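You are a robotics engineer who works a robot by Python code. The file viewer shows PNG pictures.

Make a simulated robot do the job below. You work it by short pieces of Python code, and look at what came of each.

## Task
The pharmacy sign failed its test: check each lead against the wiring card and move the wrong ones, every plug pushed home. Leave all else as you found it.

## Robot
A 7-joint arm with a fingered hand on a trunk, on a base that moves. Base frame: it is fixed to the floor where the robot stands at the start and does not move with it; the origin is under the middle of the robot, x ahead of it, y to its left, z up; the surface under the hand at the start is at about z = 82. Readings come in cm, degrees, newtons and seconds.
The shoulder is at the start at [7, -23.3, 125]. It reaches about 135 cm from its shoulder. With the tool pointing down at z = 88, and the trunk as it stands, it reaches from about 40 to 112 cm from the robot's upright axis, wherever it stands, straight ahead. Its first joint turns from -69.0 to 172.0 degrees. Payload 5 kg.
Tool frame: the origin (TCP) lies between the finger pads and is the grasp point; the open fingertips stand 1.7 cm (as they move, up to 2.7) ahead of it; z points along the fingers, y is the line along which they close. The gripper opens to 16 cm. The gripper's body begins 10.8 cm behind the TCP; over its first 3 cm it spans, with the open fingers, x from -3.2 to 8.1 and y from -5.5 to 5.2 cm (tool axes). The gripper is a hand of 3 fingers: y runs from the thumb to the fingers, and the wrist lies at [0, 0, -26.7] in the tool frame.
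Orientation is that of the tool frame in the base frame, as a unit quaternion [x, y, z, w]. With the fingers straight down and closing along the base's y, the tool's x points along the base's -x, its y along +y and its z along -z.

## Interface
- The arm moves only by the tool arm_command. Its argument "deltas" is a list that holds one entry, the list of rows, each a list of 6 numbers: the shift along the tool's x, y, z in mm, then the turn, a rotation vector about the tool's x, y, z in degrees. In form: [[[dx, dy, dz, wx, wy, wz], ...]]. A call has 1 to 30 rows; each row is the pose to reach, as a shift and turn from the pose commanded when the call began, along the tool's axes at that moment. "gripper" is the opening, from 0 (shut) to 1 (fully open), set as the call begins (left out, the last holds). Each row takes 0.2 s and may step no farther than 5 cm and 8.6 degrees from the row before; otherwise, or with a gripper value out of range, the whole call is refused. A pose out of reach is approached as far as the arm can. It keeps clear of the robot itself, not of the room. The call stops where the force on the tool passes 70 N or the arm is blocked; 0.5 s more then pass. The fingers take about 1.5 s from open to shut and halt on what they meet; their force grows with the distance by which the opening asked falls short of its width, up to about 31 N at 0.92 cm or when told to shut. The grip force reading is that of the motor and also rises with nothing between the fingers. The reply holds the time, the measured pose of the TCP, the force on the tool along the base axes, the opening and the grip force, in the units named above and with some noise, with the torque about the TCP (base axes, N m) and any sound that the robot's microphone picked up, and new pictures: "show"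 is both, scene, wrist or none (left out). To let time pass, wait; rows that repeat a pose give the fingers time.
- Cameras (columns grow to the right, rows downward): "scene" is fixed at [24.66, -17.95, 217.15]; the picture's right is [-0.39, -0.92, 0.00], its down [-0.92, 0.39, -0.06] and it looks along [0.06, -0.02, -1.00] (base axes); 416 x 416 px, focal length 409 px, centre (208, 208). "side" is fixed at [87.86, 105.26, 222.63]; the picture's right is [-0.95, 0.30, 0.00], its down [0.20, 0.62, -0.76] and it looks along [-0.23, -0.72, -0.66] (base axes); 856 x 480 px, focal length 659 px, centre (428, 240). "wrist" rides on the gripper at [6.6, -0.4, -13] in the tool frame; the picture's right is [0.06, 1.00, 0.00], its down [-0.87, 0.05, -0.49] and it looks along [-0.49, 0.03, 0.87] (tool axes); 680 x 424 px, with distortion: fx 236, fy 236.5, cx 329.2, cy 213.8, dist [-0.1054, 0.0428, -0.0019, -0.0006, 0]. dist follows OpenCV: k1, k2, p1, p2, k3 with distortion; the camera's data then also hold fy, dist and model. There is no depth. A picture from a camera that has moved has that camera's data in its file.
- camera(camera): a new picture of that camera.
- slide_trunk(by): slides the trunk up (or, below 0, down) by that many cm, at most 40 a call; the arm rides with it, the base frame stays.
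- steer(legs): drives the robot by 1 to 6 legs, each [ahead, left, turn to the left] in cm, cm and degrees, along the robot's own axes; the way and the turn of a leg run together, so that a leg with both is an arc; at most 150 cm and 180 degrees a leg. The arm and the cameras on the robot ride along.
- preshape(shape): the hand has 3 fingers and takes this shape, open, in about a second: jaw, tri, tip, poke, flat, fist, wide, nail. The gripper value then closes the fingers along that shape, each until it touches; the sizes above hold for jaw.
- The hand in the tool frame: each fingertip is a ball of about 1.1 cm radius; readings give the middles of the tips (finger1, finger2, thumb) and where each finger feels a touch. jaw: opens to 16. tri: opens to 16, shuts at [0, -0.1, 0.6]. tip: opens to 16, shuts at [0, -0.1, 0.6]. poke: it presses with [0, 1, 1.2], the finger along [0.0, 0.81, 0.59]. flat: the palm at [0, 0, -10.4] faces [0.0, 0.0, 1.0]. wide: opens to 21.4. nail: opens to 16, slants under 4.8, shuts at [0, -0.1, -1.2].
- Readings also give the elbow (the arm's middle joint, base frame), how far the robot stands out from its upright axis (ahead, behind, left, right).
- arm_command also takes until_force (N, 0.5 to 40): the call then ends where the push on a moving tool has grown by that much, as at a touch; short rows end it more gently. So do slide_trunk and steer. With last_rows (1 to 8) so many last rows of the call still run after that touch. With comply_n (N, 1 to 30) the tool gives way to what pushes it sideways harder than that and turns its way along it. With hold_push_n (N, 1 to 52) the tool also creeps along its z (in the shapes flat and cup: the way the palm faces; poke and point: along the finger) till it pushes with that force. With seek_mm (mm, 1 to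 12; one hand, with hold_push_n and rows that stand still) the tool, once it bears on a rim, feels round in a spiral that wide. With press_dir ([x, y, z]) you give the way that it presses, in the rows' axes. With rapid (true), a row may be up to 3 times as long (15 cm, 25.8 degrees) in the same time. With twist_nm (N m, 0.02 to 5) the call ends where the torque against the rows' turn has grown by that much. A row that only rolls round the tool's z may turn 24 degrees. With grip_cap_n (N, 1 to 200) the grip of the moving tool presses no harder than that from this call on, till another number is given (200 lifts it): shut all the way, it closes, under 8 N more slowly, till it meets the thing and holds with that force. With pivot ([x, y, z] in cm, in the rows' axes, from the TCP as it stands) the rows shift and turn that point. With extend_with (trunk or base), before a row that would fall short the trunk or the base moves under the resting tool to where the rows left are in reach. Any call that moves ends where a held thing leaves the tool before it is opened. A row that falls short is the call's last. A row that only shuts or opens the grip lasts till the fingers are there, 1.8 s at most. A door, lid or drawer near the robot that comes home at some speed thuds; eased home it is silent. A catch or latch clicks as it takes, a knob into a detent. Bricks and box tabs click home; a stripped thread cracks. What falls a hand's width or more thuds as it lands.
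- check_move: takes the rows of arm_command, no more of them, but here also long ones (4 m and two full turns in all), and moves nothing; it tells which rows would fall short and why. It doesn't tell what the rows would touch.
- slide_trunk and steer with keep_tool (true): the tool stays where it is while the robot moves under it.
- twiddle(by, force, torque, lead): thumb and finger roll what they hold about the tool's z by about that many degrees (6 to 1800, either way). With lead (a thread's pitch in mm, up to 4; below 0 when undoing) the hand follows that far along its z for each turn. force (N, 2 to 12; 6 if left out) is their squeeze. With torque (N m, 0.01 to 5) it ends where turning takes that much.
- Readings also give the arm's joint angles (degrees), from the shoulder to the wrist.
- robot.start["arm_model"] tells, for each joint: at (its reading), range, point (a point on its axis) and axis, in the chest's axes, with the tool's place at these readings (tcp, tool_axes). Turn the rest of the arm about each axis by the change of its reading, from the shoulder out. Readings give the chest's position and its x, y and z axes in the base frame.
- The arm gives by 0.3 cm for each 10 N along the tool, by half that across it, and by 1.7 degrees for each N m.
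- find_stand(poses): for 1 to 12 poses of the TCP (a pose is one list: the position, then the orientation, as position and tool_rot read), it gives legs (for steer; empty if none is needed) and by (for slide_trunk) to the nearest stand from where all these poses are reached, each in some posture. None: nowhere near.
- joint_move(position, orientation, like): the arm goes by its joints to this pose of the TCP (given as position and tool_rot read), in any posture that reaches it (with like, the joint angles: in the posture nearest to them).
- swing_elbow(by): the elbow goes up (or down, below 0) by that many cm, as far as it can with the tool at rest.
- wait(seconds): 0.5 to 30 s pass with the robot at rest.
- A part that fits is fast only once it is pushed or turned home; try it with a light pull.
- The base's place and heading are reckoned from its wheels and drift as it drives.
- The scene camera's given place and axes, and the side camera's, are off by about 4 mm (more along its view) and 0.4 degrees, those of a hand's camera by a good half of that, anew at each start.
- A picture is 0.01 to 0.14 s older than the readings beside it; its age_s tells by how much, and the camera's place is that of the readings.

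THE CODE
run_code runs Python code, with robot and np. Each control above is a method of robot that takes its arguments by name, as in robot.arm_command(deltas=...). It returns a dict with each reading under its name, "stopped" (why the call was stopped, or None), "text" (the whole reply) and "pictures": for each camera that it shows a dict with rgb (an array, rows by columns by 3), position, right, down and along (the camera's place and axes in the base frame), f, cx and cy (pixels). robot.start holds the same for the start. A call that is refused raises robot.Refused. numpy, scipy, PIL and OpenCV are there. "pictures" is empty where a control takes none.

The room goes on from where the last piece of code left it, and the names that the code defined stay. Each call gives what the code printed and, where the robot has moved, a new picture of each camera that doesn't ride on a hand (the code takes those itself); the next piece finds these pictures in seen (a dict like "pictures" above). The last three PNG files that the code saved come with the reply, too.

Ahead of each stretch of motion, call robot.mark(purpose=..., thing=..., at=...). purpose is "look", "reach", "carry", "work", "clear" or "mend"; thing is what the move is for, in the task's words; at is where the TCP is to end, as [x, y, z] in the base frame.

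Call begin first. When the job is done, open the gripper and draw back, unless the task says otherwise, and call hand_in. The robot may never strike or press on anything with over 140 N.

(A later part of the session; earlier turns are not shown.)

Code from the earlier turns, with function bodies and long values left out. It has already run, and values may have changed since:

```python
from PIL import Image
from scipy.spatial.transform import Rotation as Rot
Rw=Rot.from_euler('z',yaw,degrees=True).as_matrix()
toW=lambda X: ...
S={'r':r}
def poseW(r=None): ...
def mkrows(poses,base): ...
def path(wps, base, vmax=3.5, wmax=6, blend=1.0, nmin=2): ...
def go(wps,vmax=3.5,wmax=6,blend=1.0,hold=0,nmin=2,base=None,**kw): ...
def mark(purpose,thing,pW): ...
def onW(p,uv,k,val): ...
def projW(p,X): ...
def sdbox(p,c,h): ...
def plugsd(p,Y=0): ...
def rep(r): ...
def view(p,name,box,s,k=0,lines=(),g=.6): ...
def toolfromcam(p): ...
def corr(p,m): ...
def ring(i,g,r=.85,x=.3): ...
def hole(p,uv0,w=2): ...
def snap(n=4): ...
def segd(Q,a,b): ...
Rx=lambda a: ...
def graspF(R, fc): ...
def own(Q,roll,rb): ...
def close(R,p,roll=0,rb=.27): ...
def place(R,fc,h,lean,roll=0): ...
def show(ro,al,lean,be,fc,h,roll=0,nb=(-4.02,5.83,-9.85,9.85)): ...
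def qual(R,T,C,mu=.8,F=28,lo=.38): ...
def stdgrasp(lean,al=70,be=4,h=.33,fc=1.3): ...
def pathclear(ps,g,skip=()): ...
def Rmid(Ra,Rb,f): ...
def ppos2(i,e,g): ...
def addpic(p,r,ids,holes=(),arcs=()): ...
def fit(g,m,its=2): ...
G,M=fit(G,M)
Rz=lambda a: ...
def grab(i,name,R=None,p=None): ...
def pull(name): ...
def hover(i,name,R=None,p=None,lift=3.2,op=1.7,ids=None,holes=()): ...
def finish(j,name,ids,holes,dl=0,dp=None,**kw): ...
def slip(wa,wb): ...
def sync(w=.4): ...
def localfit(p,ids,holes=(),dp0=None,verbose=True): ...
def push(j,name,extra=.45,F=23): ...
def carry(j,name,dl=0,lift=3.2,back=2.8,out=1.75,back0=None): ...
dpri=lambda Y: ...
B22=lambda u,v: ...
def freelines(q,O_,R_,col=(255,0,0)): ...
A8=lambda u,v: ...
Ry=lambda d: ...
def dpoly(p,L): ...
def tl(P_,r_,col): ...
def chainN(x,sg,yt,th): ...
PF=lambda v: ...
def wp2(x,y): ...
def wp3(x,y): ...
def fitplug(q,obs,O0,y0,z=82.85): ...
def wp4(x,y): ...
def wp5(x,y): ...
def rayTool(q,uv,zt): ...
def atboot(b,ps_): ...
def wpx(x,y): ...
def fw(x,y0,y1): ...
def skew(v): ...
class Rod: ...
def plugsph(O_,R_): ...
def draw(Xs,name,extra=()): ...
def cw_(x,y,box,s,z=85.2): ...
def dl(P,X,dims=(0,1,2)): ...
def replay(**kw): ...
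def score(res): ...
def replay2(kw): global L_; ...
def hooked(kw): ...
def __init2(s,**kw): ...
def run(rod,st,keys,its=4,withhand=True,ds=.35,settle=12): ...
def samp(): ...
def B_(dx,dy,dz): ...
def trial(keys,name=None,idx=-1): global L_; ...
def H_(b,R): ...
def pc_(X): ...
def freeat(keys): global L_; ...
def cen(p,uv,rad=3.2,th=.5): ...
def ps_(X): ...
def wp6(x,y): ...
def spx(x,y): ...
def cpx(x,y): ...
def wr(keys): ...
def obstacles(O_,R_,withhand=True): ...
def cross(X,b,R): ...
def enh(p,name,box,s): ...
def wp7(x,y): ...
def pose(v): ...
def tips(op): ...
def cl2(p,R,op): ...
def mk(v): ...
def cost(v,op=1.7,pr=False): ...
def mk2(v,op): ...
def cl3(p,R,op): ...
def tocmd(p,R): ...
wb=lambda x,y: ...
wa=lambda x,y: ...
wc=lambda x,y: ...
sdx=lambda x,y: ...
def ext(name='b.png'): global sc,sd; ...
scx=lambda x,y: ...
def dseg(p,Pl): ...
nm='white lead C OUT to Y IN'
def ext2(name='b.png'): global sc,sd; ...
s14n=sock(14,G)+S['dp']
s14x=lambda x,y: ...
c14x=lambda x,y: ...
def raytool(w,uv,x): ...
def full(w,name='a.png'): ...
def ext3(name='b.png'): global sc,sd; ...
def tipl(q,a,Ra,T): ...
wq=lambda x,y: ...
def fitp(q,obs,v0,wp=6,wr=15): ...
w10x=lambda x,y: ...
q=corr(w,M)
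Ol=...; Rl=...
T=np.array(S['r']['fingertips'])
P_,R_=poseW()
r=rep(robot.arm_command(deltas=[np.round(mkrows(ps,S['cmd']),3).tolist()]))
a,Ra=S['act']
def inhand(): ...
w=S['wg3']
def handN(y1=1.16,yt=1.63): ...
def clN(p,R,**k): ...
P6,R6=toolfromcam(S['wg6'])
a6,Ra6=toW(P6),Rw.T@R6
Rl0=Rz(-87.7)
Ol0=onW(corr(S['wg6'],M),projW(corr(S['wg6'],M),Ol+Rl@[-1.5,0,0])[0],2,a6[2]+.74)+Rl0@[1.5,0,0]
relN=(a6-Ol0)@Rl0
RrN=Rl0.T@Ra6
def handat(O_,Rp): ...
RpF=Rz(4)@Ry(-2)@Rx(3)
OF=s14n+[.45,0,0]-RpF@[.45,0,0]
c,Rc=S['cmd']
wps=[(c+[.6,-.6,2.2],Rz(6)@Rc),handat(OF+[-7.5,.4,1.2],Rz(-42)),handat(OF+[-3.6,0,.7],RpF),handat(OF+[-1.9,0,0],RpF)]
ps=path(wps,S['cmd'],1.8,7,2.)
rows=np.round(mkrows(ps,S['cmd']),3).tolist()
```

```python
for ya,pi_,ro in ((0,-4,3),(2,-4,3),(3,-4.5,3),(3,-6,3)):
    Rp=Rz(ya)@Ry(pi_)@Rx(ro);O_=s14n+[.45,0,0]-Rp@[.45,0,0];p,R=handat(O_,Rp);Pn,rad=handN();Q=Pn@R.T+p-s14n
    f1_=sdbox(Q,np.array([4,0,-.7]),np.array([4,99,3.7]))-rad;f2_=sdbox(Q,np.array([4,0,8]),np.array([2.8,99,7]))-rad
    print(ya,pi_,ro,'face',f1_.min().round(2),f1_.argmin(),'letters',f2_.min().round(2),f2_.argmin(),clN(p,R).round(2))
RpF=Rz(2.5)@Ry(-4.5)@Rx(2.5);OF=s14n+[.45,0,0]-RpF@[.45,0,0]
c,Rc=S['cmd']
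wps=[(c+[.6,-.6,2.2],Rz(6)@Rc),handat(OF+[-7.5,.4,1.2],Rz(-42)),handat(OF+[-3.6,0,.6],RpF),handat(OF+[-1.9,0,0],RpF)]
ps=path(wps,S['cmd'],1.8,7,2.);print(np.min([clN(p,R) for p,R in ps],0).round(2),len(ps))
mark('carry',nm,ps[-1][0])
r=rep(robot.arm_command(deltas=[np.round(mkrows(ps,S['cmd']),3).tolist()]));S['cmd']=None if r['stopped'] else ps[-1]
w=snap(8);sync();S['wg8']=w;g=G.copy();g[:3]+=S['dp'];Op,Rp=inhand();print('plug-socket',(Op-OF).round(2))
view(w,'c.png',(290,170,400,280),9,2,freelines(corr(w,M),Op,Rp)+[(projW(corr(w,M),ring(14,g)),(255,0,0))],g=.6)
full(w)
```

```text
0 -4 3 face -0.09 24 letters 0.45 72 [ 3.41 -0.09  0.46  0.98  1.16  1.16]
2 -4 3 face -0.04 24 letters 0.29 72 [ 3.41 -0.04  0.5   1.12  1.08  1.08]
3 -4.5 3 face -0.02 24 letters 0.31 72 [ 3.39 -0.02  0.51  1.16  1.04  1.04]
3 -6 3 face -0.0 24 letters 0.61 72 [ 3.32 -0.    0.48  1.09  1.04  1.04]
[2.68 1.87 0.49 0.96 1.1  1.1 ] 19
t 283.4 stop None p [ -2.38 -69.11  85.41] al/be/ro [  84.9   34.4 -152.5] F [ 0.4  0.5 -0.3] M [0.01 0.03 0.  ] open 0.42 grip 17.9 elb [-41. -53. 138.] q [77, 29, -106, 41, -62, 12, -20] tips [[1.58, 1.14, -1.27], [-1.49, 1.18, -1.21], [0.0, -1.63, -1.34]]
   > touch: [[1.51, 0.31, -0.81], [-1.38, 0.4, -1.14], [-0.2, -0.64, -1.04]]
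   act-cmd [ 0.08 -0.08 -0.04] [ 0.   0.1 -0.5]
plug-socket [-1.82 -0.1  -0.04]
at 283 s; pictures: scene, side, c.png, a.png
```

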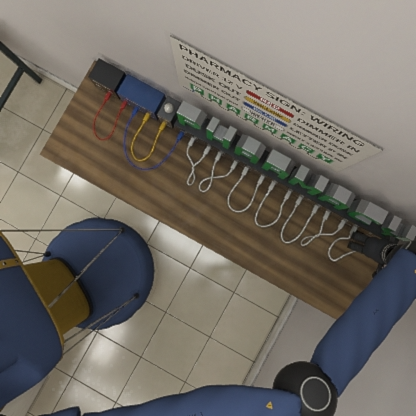

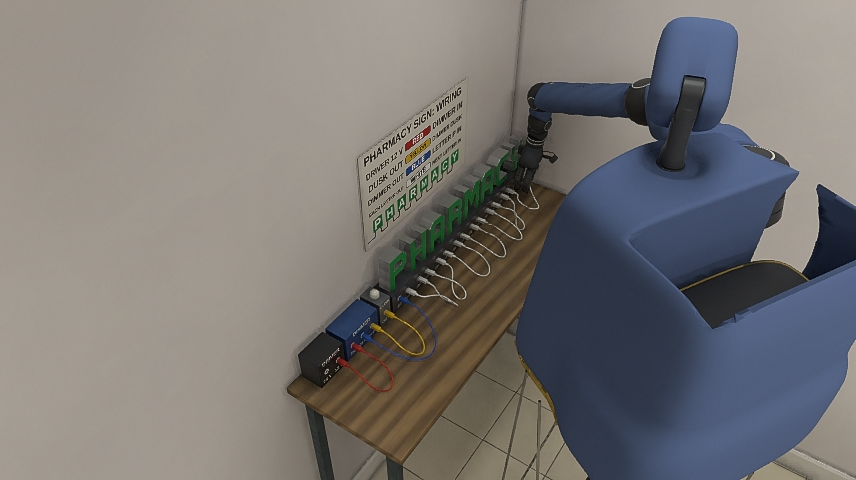

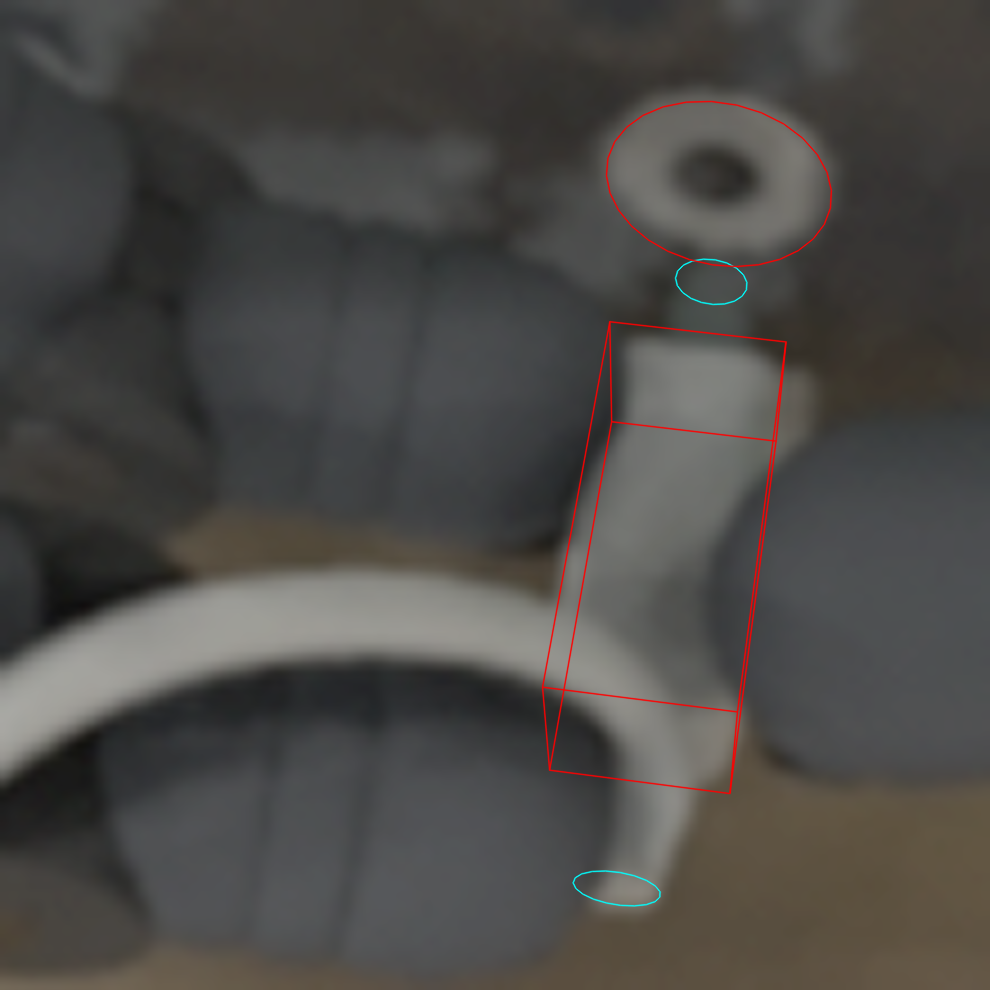

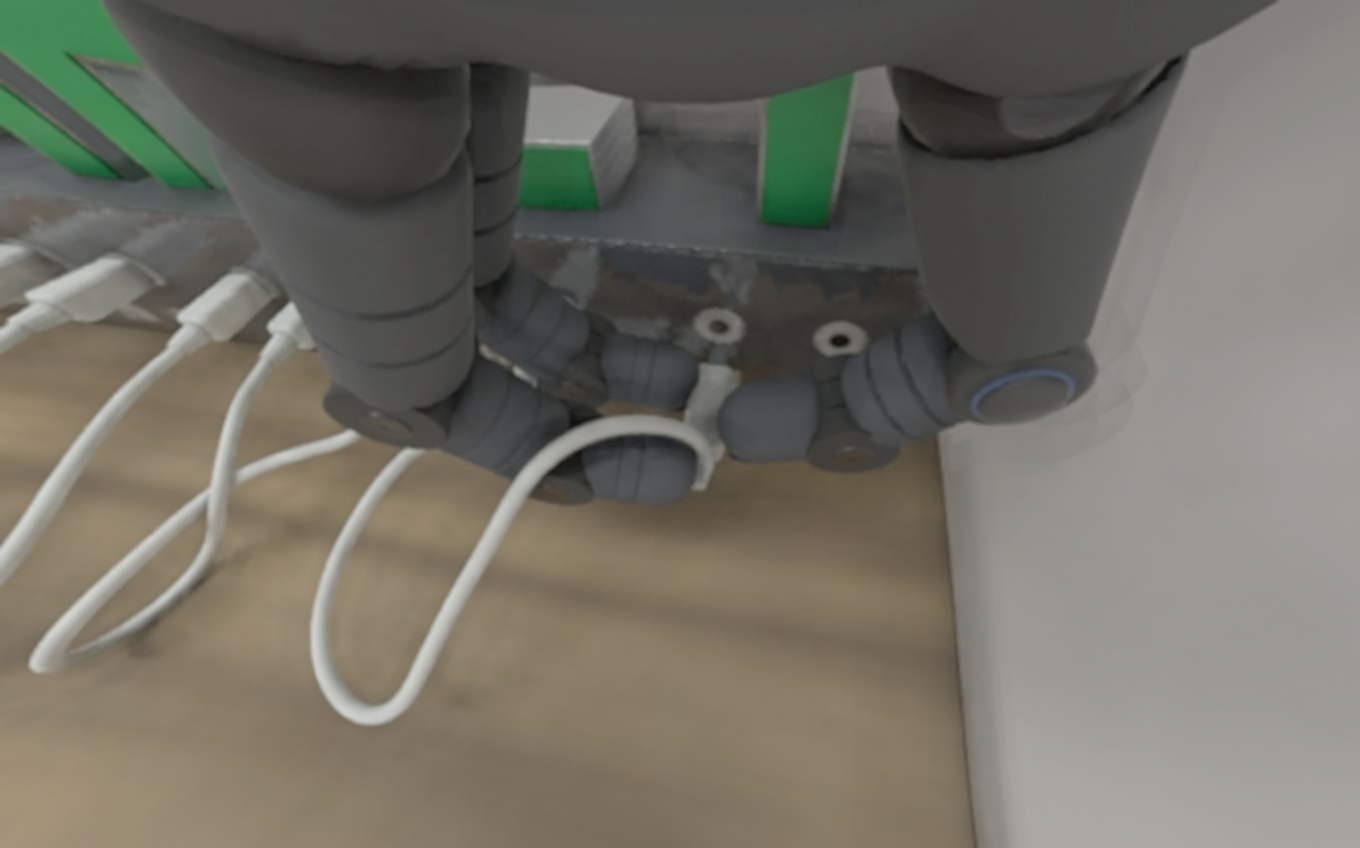

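```python
q=corr(w,M);hp=hole(w,projW(q,s14n+[-.3,0,0])[0],4);Hh=onW(q,hp,0,s14n[0]-.3);pin_=Op+Rp@[.45,0,0];print('hole',Hh.round(2),'pin',pin_.round(2))
c,Rc=S['cmd'];d=(Hh-pin_)*[0,1,.7];print(d.round(2))
dx=(OF-Op)[0]
tgh=handat(OF,RpF)[0]
mark('work',nm,tgh)
r=go([(c+d+[.4,0,0],Rc),(c+d+[dx+.45,0,0],Rc)],vmax=.32,blend=.2,until_force=23,gripper=0,grip_cap_n=22)
w=snap(8);S['wg9']=w;Op,Rp=inhand();print('plug-socket',(Op-OF).round(2))
view(w,'c.png',(290,160,400,270),9,2,freelines(corr(w,M),Op,Rp)+[(projW(corr(w,M),ring(14,g)),(255,0,0))],g=.6)
view(w,'a.png',(290,160,400,270),9,2,[],g=.6)
```

```text
hole [  1.42 -69.18  86.63] pin [  0.35 -69.19  86.46]
[0.   0.01 0.12]
t 286.2 stop stopped in row 10: the force on the tool changed by as much as was asked; the commanded pose now lies on the row's line, as far along as the tool got p [ -0.84 -69.31  85.6 ] al/be/ro [  84.8   33.  -153.8] F [-7.2  1.   1.9] M [-0.02 -0.09  0.01] open 0.32 grip 21.8 elb [-39. -51. 138.] q [77, 26, -107, 36, -63, 14, -21] tips [[1.47, 0.98, -1.14], [-1.55, 1.28, -1.15], [-0.05, -1.44, -1.24]]
   > touch: [[1.34, 0.33, -0.99], [-1.53, 0.43, -1.06], [-0.21, -0.6, -1.04]]
   > stopped in row 10: the force on the tool changed by as much as was asked; the commanded pose now lies on the row's line, as far along as the tool got
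plug-socket [-0.39 -0.2  -0.12]
at 286 s; pictures: scene, side, c.png, a.png
```

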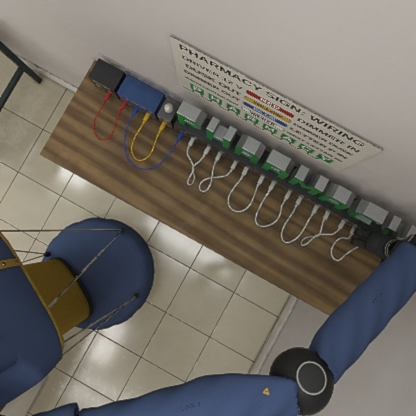

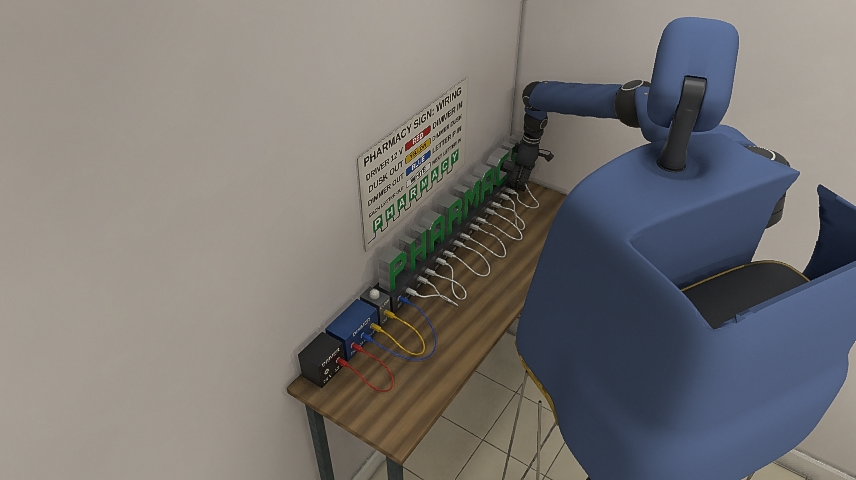

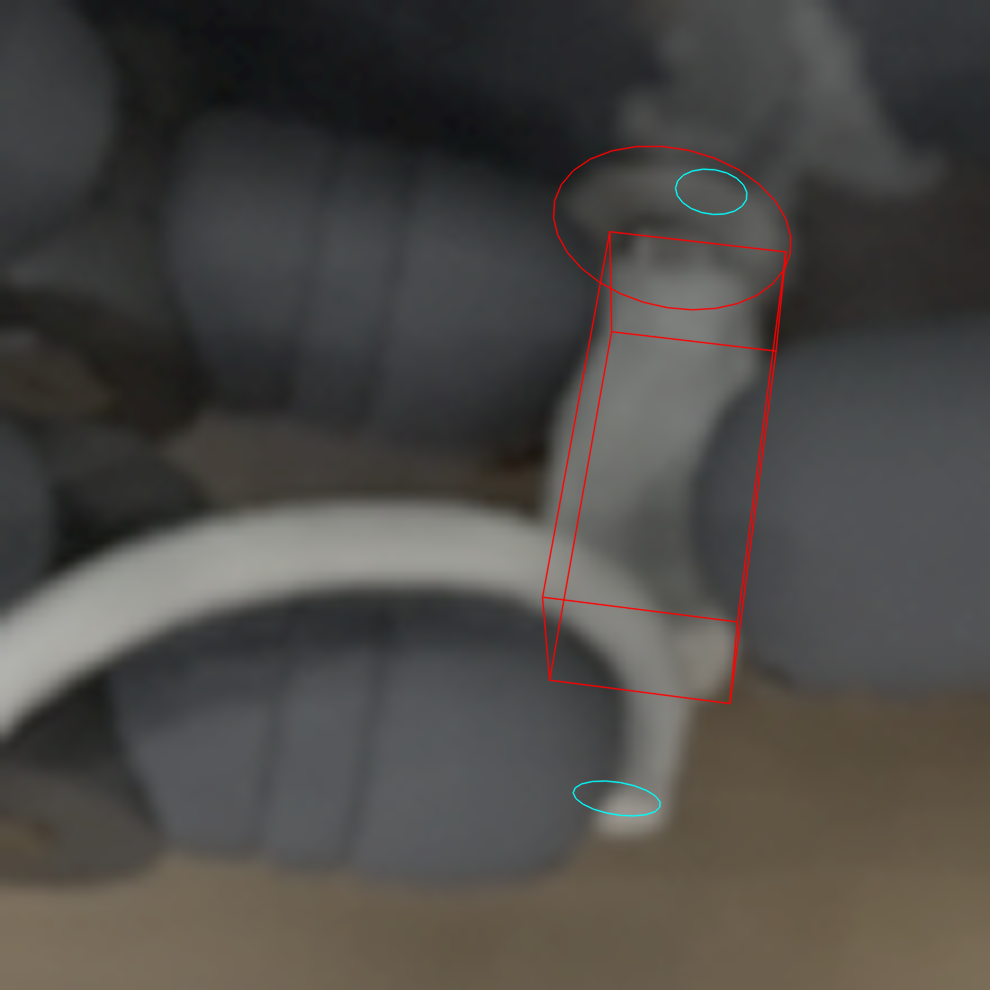

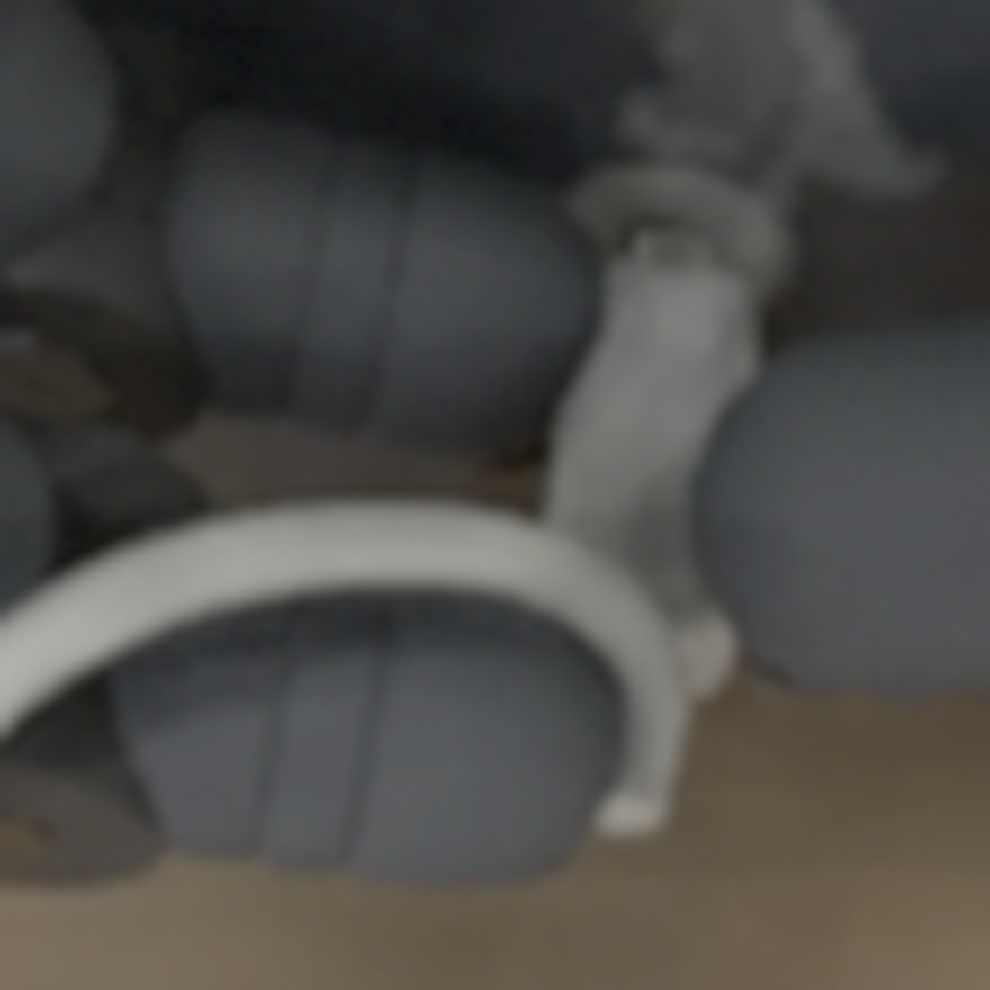

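```python
w=snap(12);S['wg9']=w;q=corr(w,M);a,Ra=S['act']
A=enh(S['wg8'],'',(295,165,355,250),11);B=enh(w,'',(295,165,355,250),11);C=enh(S['wg7'],'',(295,165,355,250),11)
Image.fromarray(np.hstack([C,A,B])).save('a.png')
Op,Rp=inhand();print((Op-s14n).round(2),Rot.from_matrix(Rp).as_euler('ZYX',degrees=True).round(1),a,poseW()[0])
print(S['r']['text'])
```

```text
[-0.39 -0.22 -0.15] [ 2.1 -4.4  2.5] [ -0.93415151 -69.26515991  85.43977095] [ -0.84226245 -69.31165818  85.6       ]
time: 286.2
position: [1.31, -63.86, 85.6]
tool_rot: [0.38, 0.924, 0.003, 0.045]
contact_force: [-3.7, 6.2, 1.9]
moment: [-0.08, -0.04, 0.01]
opening: 0.32
grip_force: 21.8
shape: nail
fingertips: [[1.47, 0.98, -1.14], [-1.55, 1.28, -1.15], [-0.05, -1.44, -1.24]]
touch: [[1.34, 0.33, -0.99], [-1.53, 0.43, -1.06], [-0.21, -0.6, -1.04]]
joint angles: [76.6, 25.9, -107.1, 35.9, -62.6, 14.3, -21.3]
elbow: [-7.98, -22.69, 138.11]
joints allow a turn about the tool's z of: [360.0, -180.0]
trunk travel left (down, up): [-90.2, 3.8]
robot x, y, heading: [26.48, 41.02, -80.7]
stands out: [105.5, 28.0, 28.0, 53.7]
chest position: [26.15, 40.19, 151.05]
chest axes: [[0.1588, -0.9873, -0.005], [0.9873, 0.1588, 0.0044], [-0.0035, -0.0057, 1.0]]
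stopped in row 10: the force on the tool changed by as much as was asked; the commanded pose now lies on the row's line, as far along as the tool got
at 286 s; pictures: a.png
```

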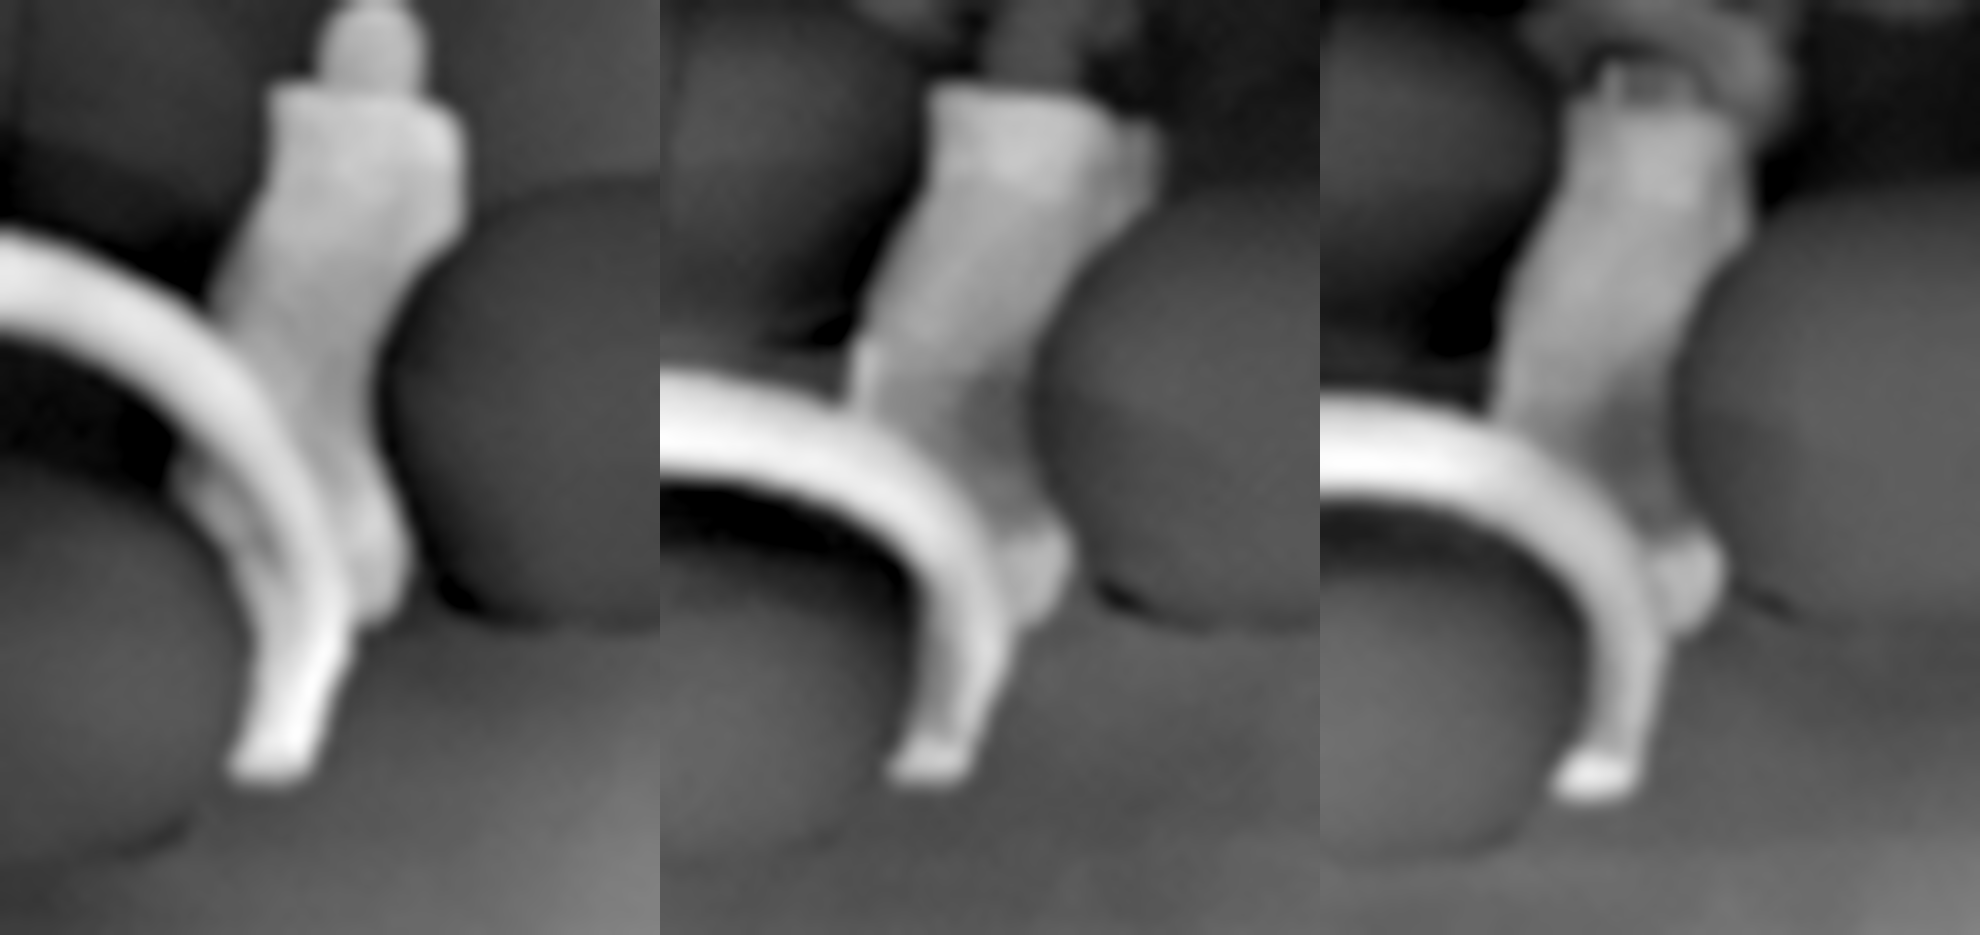

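```python
a,Ra=S['act'];T=np.array(S['r']['fingertips'])
pinw=s14n+[-.05,0,0];pinw[1:]=(Op+Rp@[.45,.2,0])[1:];print(pinw-s14n)
for ya,pi_ in ((0,0),(-2.5,1),(-3.7,1.2),(-3.7,2.5)):
    Q=Rz(ya)@Ry(pi_);p=pinw+Q@(a-pinw)+[.52,0,0];R=Q@Ra;Pn,rad=handN(1.2,1.5);Qq=Pn@R.T+p-s14n
    f1_=sdbox(Qq,np.array([4,0,-.7]),np.array([4,99,3.7]))-rad;f2_=sdbox(Qq,np.array([4,0,8]),np.array([2.8,99,7]))-rad
    print(ya,pi_,'face',f1_.min().round(2),f1_.argmin(),'letters',f2_.min().round(2),clN(p,R).round(2),(T@R.T+p-s14n).round(2).tolist())
```

```text
[-0.05       -0.00794462 -0.10819016]
0 0 face -0.16 24 letters 0.25 [ 3.29 -0.17  0.53  1.14  0.91  0.91] [[-3.79, 0.56, -0.01], [-0.85, 1.22, 0.26], [-2.0, -1.66, 0.12]]
-2.5 1 face -0.22 24 letters 0.25 [ 3.33 -0.22  0.49  1.05  1.    1.  ] [[-3.76, 0.74, 0.07], [-0.78, 1.28, 0.28], [-2.06, -1.55, 0.16]]
-3.7 1.2 face -0.25 24 letters 0.31 [ 3.34 -0.25  0.47  0.98  1.06  1.06] [[-3.75, 0.83, 0.08], [-0.76, 1.3, 0.28], [-2.09, -1.5, 0.17]]
-3.7 2.5 face -0.26 24 letters 0.05 [ 3.4  -0.26  0.5   1.05  1.05  1.05] [[-3.74, 0.83, 0.18], [-0.75, 1.3, 0.31], [-2.09, -1.5, 0.23]]
at 286 s; pictures: none, as the robot has not moved
```

```python
r=rep(robot.wait(seconds=.8))
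w=snap(8);print(S['act'][0])
```

```text
t 287.0 stop None p [ -0.84 -69.3   85.61] al/be/ro [  84.9   33.1 -153.7] F [-5.5  1.6  1.4] M [ 0.   -0.03  0.01] open 0.26 grip 22.2 elb [-39. -51. 138.] q [77, 26, -107, 36, -63, 14, -21] tips [[1.47, 0.98, -1.14], [-1.55, 1.28, -1.15], [-0.05, -1.44, -1.24]]
   > mean force: [-3.15, 5.47, 1.37]
   > touch: [[1.34, 0.29, -1.08], [-1.51, 0.46, -1.03], [-0.19, -0.71, -0.95]]
[ -0.94812031 -69.25595652  85.44776723]
at 287 s; pictures: scene, side
```

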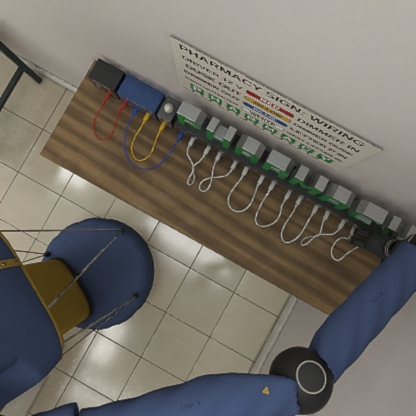

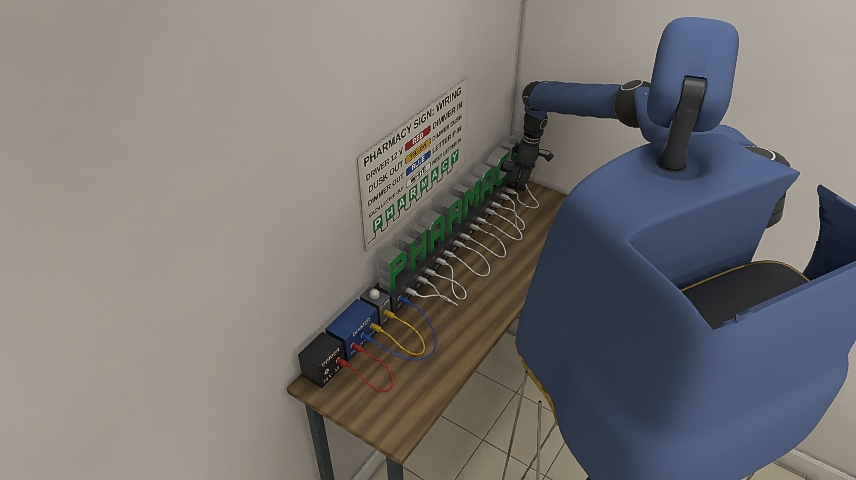

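```python
a,Ra=S['act'];S['cmd']=(a.copy(),Ra.copy())
Q=Rz(-2.7)@Ry(1.2);p1=pinw+Q@(a-pinw)+[0,.08,.12];R1=Q@Ra
ps=[(a+(p1-a)*.5,Rmid(Ra,R1,.5)),(p1+[.05,0,0],R1)]+[(p1+[x,.04*x,0],R1) for x in (.2,.38,.56,.72,.86)]
mark('work',nm,p1+[.5,0,0])
r=rep(robot.arm_command(deltas=[np.round(mkrows(ps,S['cmd']),3).tolist()],gripper=0,grip_cap_n=26,until_force=24));S['cmd']=None if r['stopped'] else ps[-1]
w=snap(10);S['wg10']=w;Op,Rp=inhand();print('plug-socket',(Op-s14n).round(2));a,Ra=S['act'];print((np.array(r['fingertips'])@Ra.T+a-s14n).round(2))
view(w,'a.png',(290,160,400,270),9,2,[],g=.6)
Image.fromarray(np.hstack([enh(S['wg9'],'',(295,165,355,260),10),enh(w,'',(295,165,355,260),10)])).save('c.png')
```

```text
t 288.6 stop None p [ -0.57 -69.12  85.6 ] al/be/ro [  85.8   39.2 -145.6] F [-18.7   2.    0.2] M [-0.03 -0.2   0.17] open 0.23 grip 26.2 elb [-37. -50. 138.] q [76, 24, -108, 32, -64, 15, -21] tips [[1.47, 0.98, -1.14], [-1.55, 1.28, -1.15], [-0.05, -1.44, -1.24]]
   > touch: [[1.29, 0.23, -1.0], [-1.85, 0.71, -1.11], [-0.15, -0.73, -1.14]]
plug-socket [ 0.05 -0.24  0.07]
[[-3.84  0.7   0.29]
 [-0.86  1.25  0.5 ]
 [-2.13 -1.59  0.38]]
at 289 s; pictures: scene, side, a.png, c.png
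```

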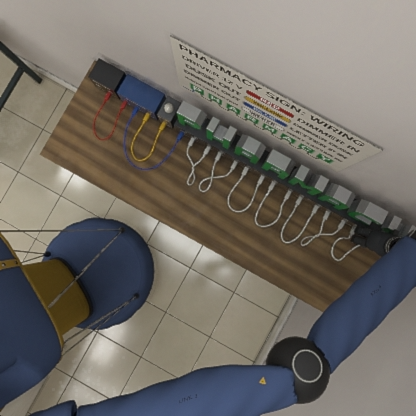

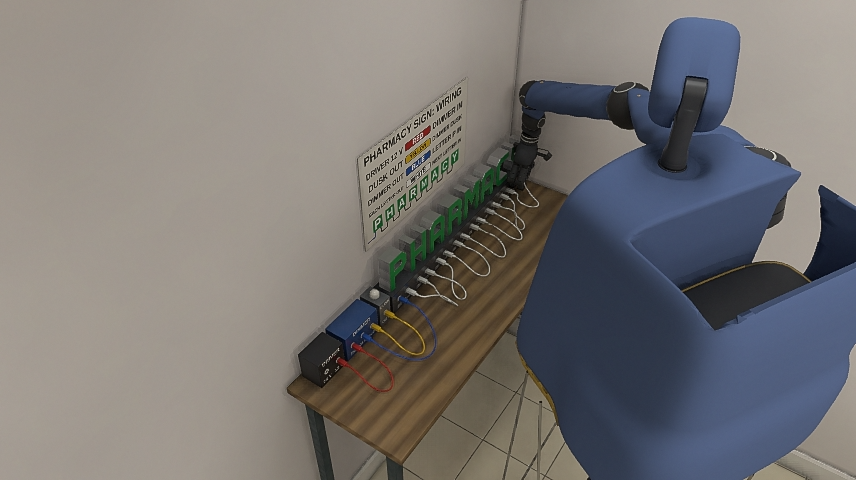

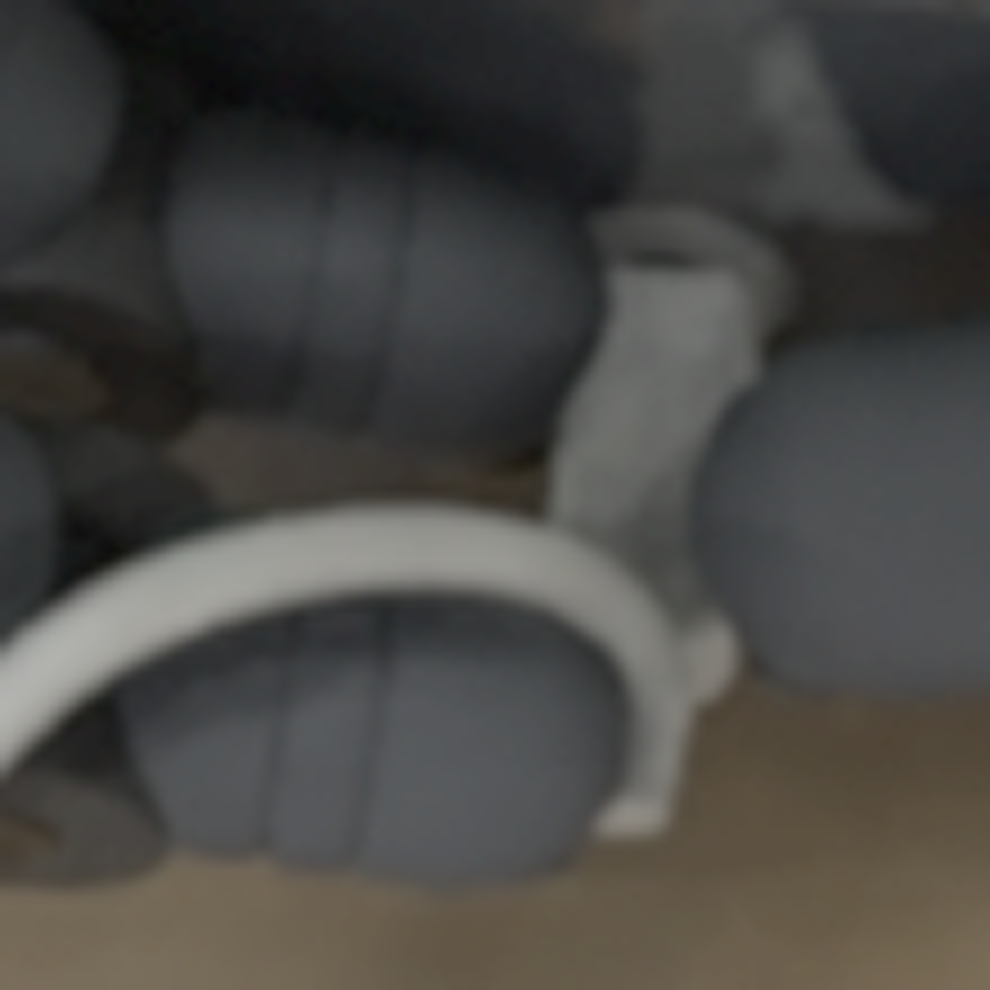

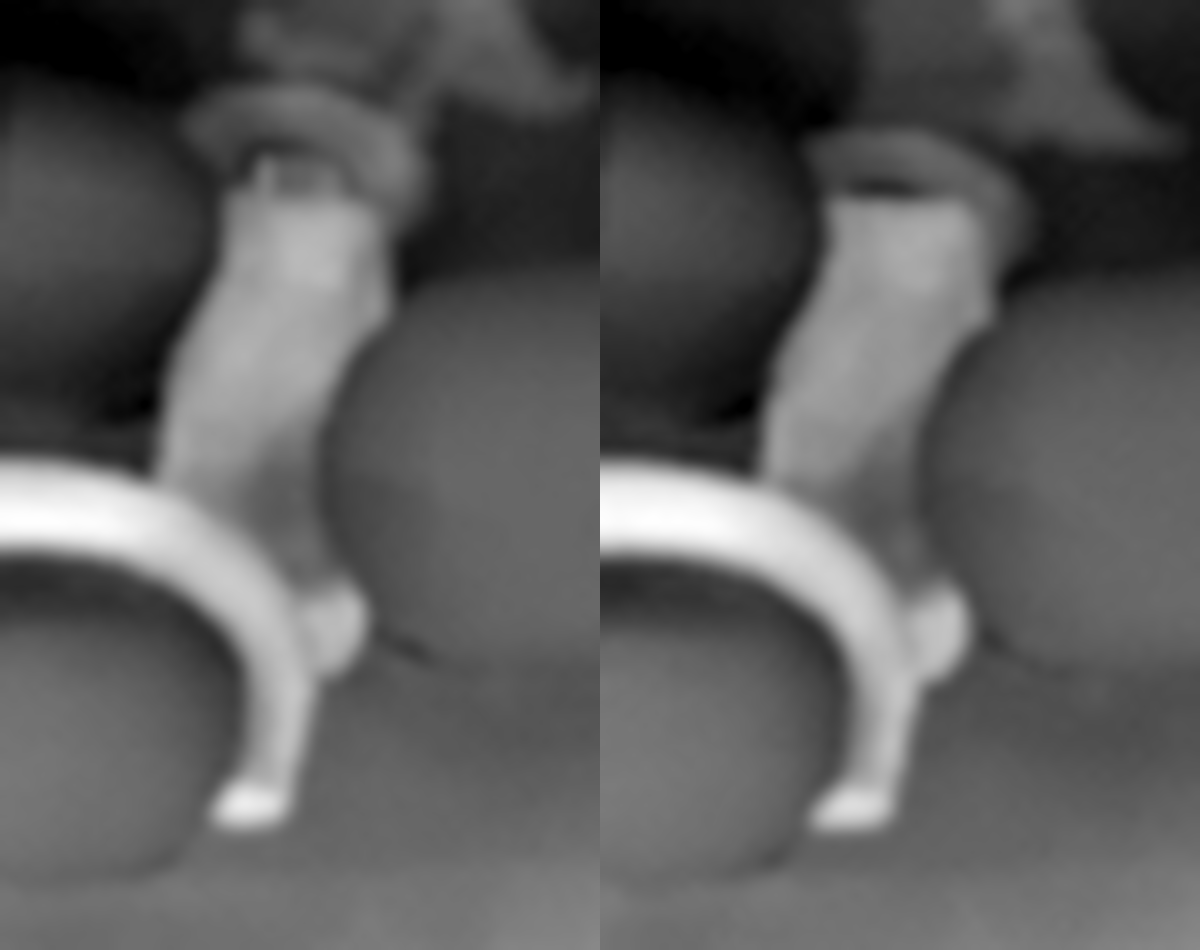

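```python
c,Rc=S['cmd'];a0=S['act'][0].copy()
ps=[(c+[-.15,0,0],Rc),(c+[-.35,0,-.02],Rc),(c+[-.65,0,-.1],Rc),(c+[-.9,0,-.18],Rc),(c+[-.97,0,-.2],Rc)]
mark('mend',nm,ps[-1][0])
r=rep(robot.arm_command(deltas=[np.round(mkrows(ps,S['cmd']),3).tolist()],gripper=1.35/16));S['cmd']=None if r['stopped'] else ps[-1]
w=snap(10);S['wg11']=w;a,Ra=S['act'];print((a-a0).round(2),(np.array(r['fingertips'])@Ra.T+a-s14n).round(2))
view(w,'a.png',(290,160,400,270),9,2,[],g=.6)
view(w,'c.png',(290,160,400,270),9,2,freelines(corr(w,M),s14n+[-.18,0,0],np.eye(3))+[(projW(corr(w,M),ring(14,g)),(255,0,0))],g=.6)
```

```text
t 289.8 stop None p [ -0.71 -69.    85.59] al/be/ro [  85.7   38.9 -145.9] F [ 0.4 -1.8  0.8] M [ 0.01 -0.02  0.01] open 1.45 grip 0.0 elb [-38. -50. 138.] q [77, 25, -107, 34, -64, 14, -20] tips [[1.54, 1.81, -1.05], [-1.48, 1.8, -1.15], [-0.01, -1.87, -1.36]]
   > touch: [-, [-1.56, 4.93, -0.96], -]
[-0.14  0.19  0.01] [[-4.11  1.72  0.24]
 [-1.12  1.95  0.53]
 [-2.28 -1.84  0.49]]
at 290 s; pictures: scene, side, a.png, c.png
```

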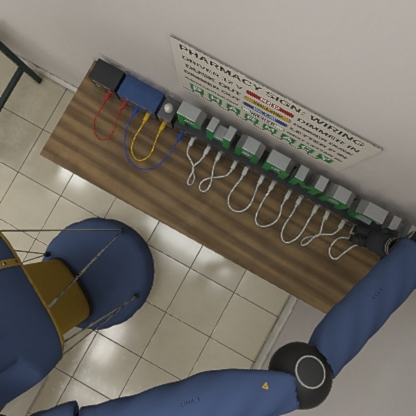

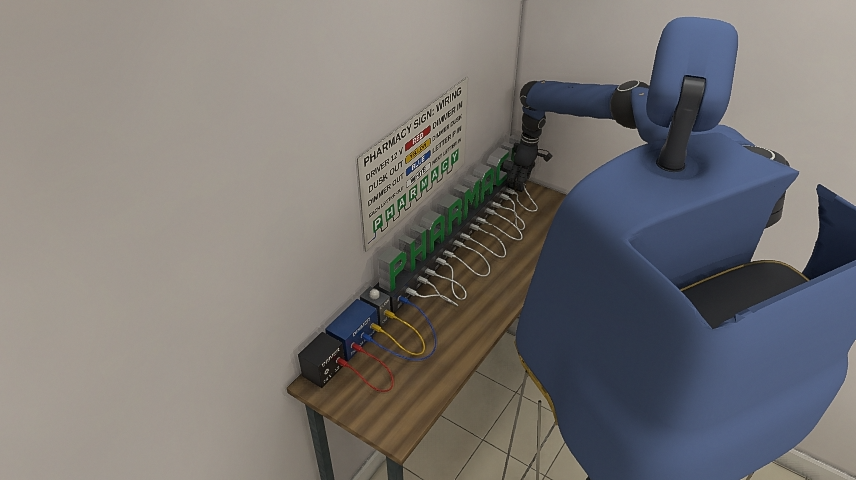

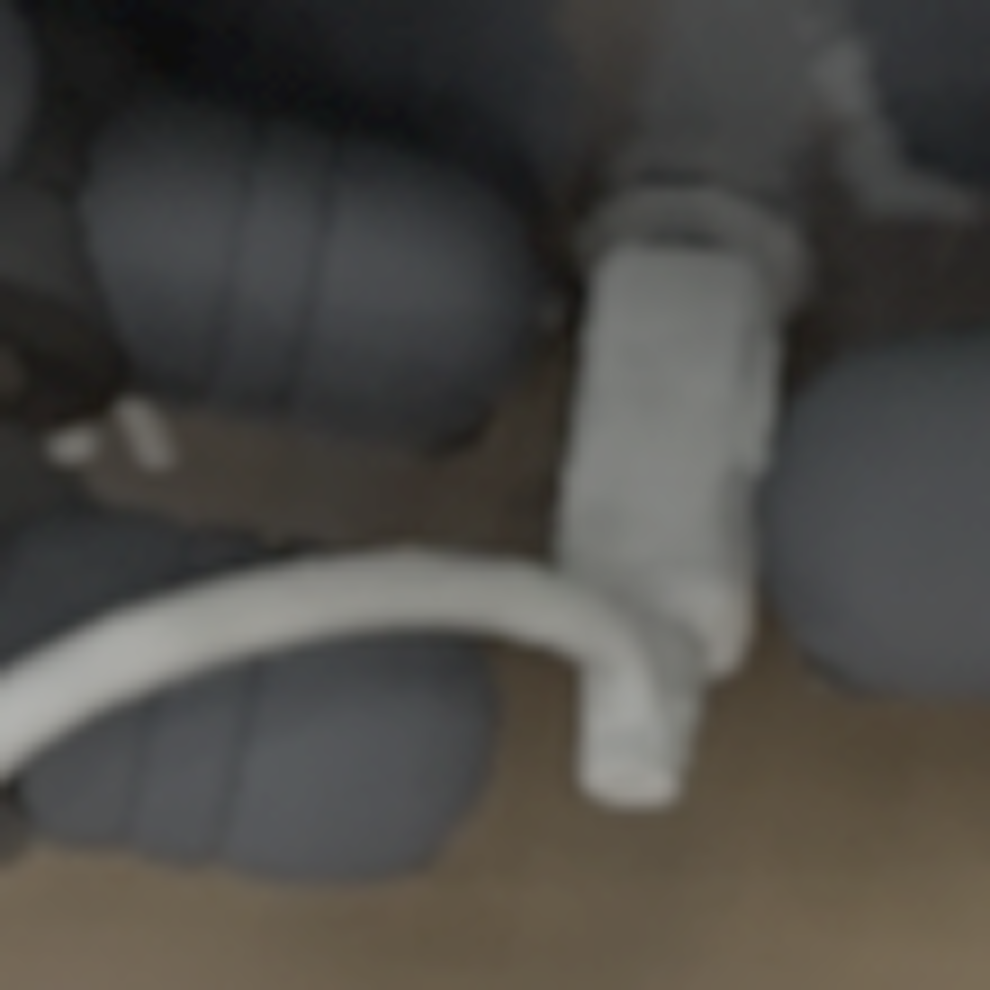

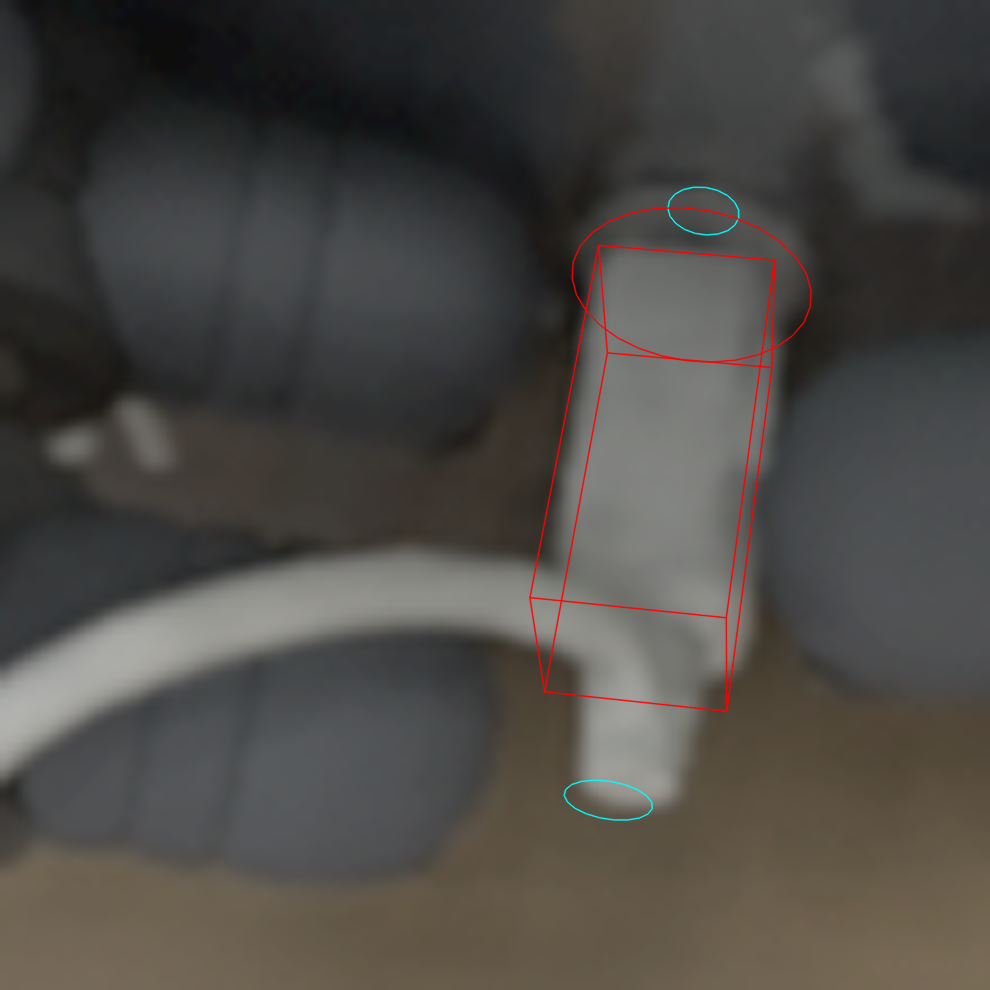

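```python
c,Rc=S['cmd'];a0=S['act'][0].copy()
ps=[(c+[-.15,-.17,0],Rc),(c+[-.38,-.25,-.04],Rc),(c+[-.47,-.25,-.06],Rc)]
mark('mend',nm,ps[-1][0])
r=rep(robot.arm_command(deltas=[np.round(mkrows(ps,S['cmd']),3).tolist()]));S['cmd']=None if r['stopped'] else ps[-1]
w=snap(10);S['wg12']=w;a,Ra=S['act'];print((a-a0).round(2),(np.array(r['fingertips'])@Ra.T+a-s14n).round(2))
view(w,'c.png',(290,160,400,270),9,2,freelines(corr(w,M),s14n+[-.18,0,0],np.eye(3))+[(projW(corr(w,M),ring(14,g)),(255,0,0))],g=.6)
```

```text
t 291.4 stop None p [ -1.43 -69.3   85.46] al/be/ro [  85.7   40.3 -144.3] F [0.1 0.1 0.1] M [-0.03  0.02  0.03] open 1.44 grip 0.0 elb [-39. -51. 138.] q [76, 26, -107, 36, -64, 14, -20] tips [[1.49, 1.65, -1.19], [-1.48, 1.8, -1.15], [-0.01, -1.87, -1.36]]
[-0.73 -0.29 -0.24] [[-4.79  1.26  0.14]
 [-1.85  1.65  0.29]
 [-3.01 -2.13  0.25]]
at 291 s; pictures: scene, side, c.png
```

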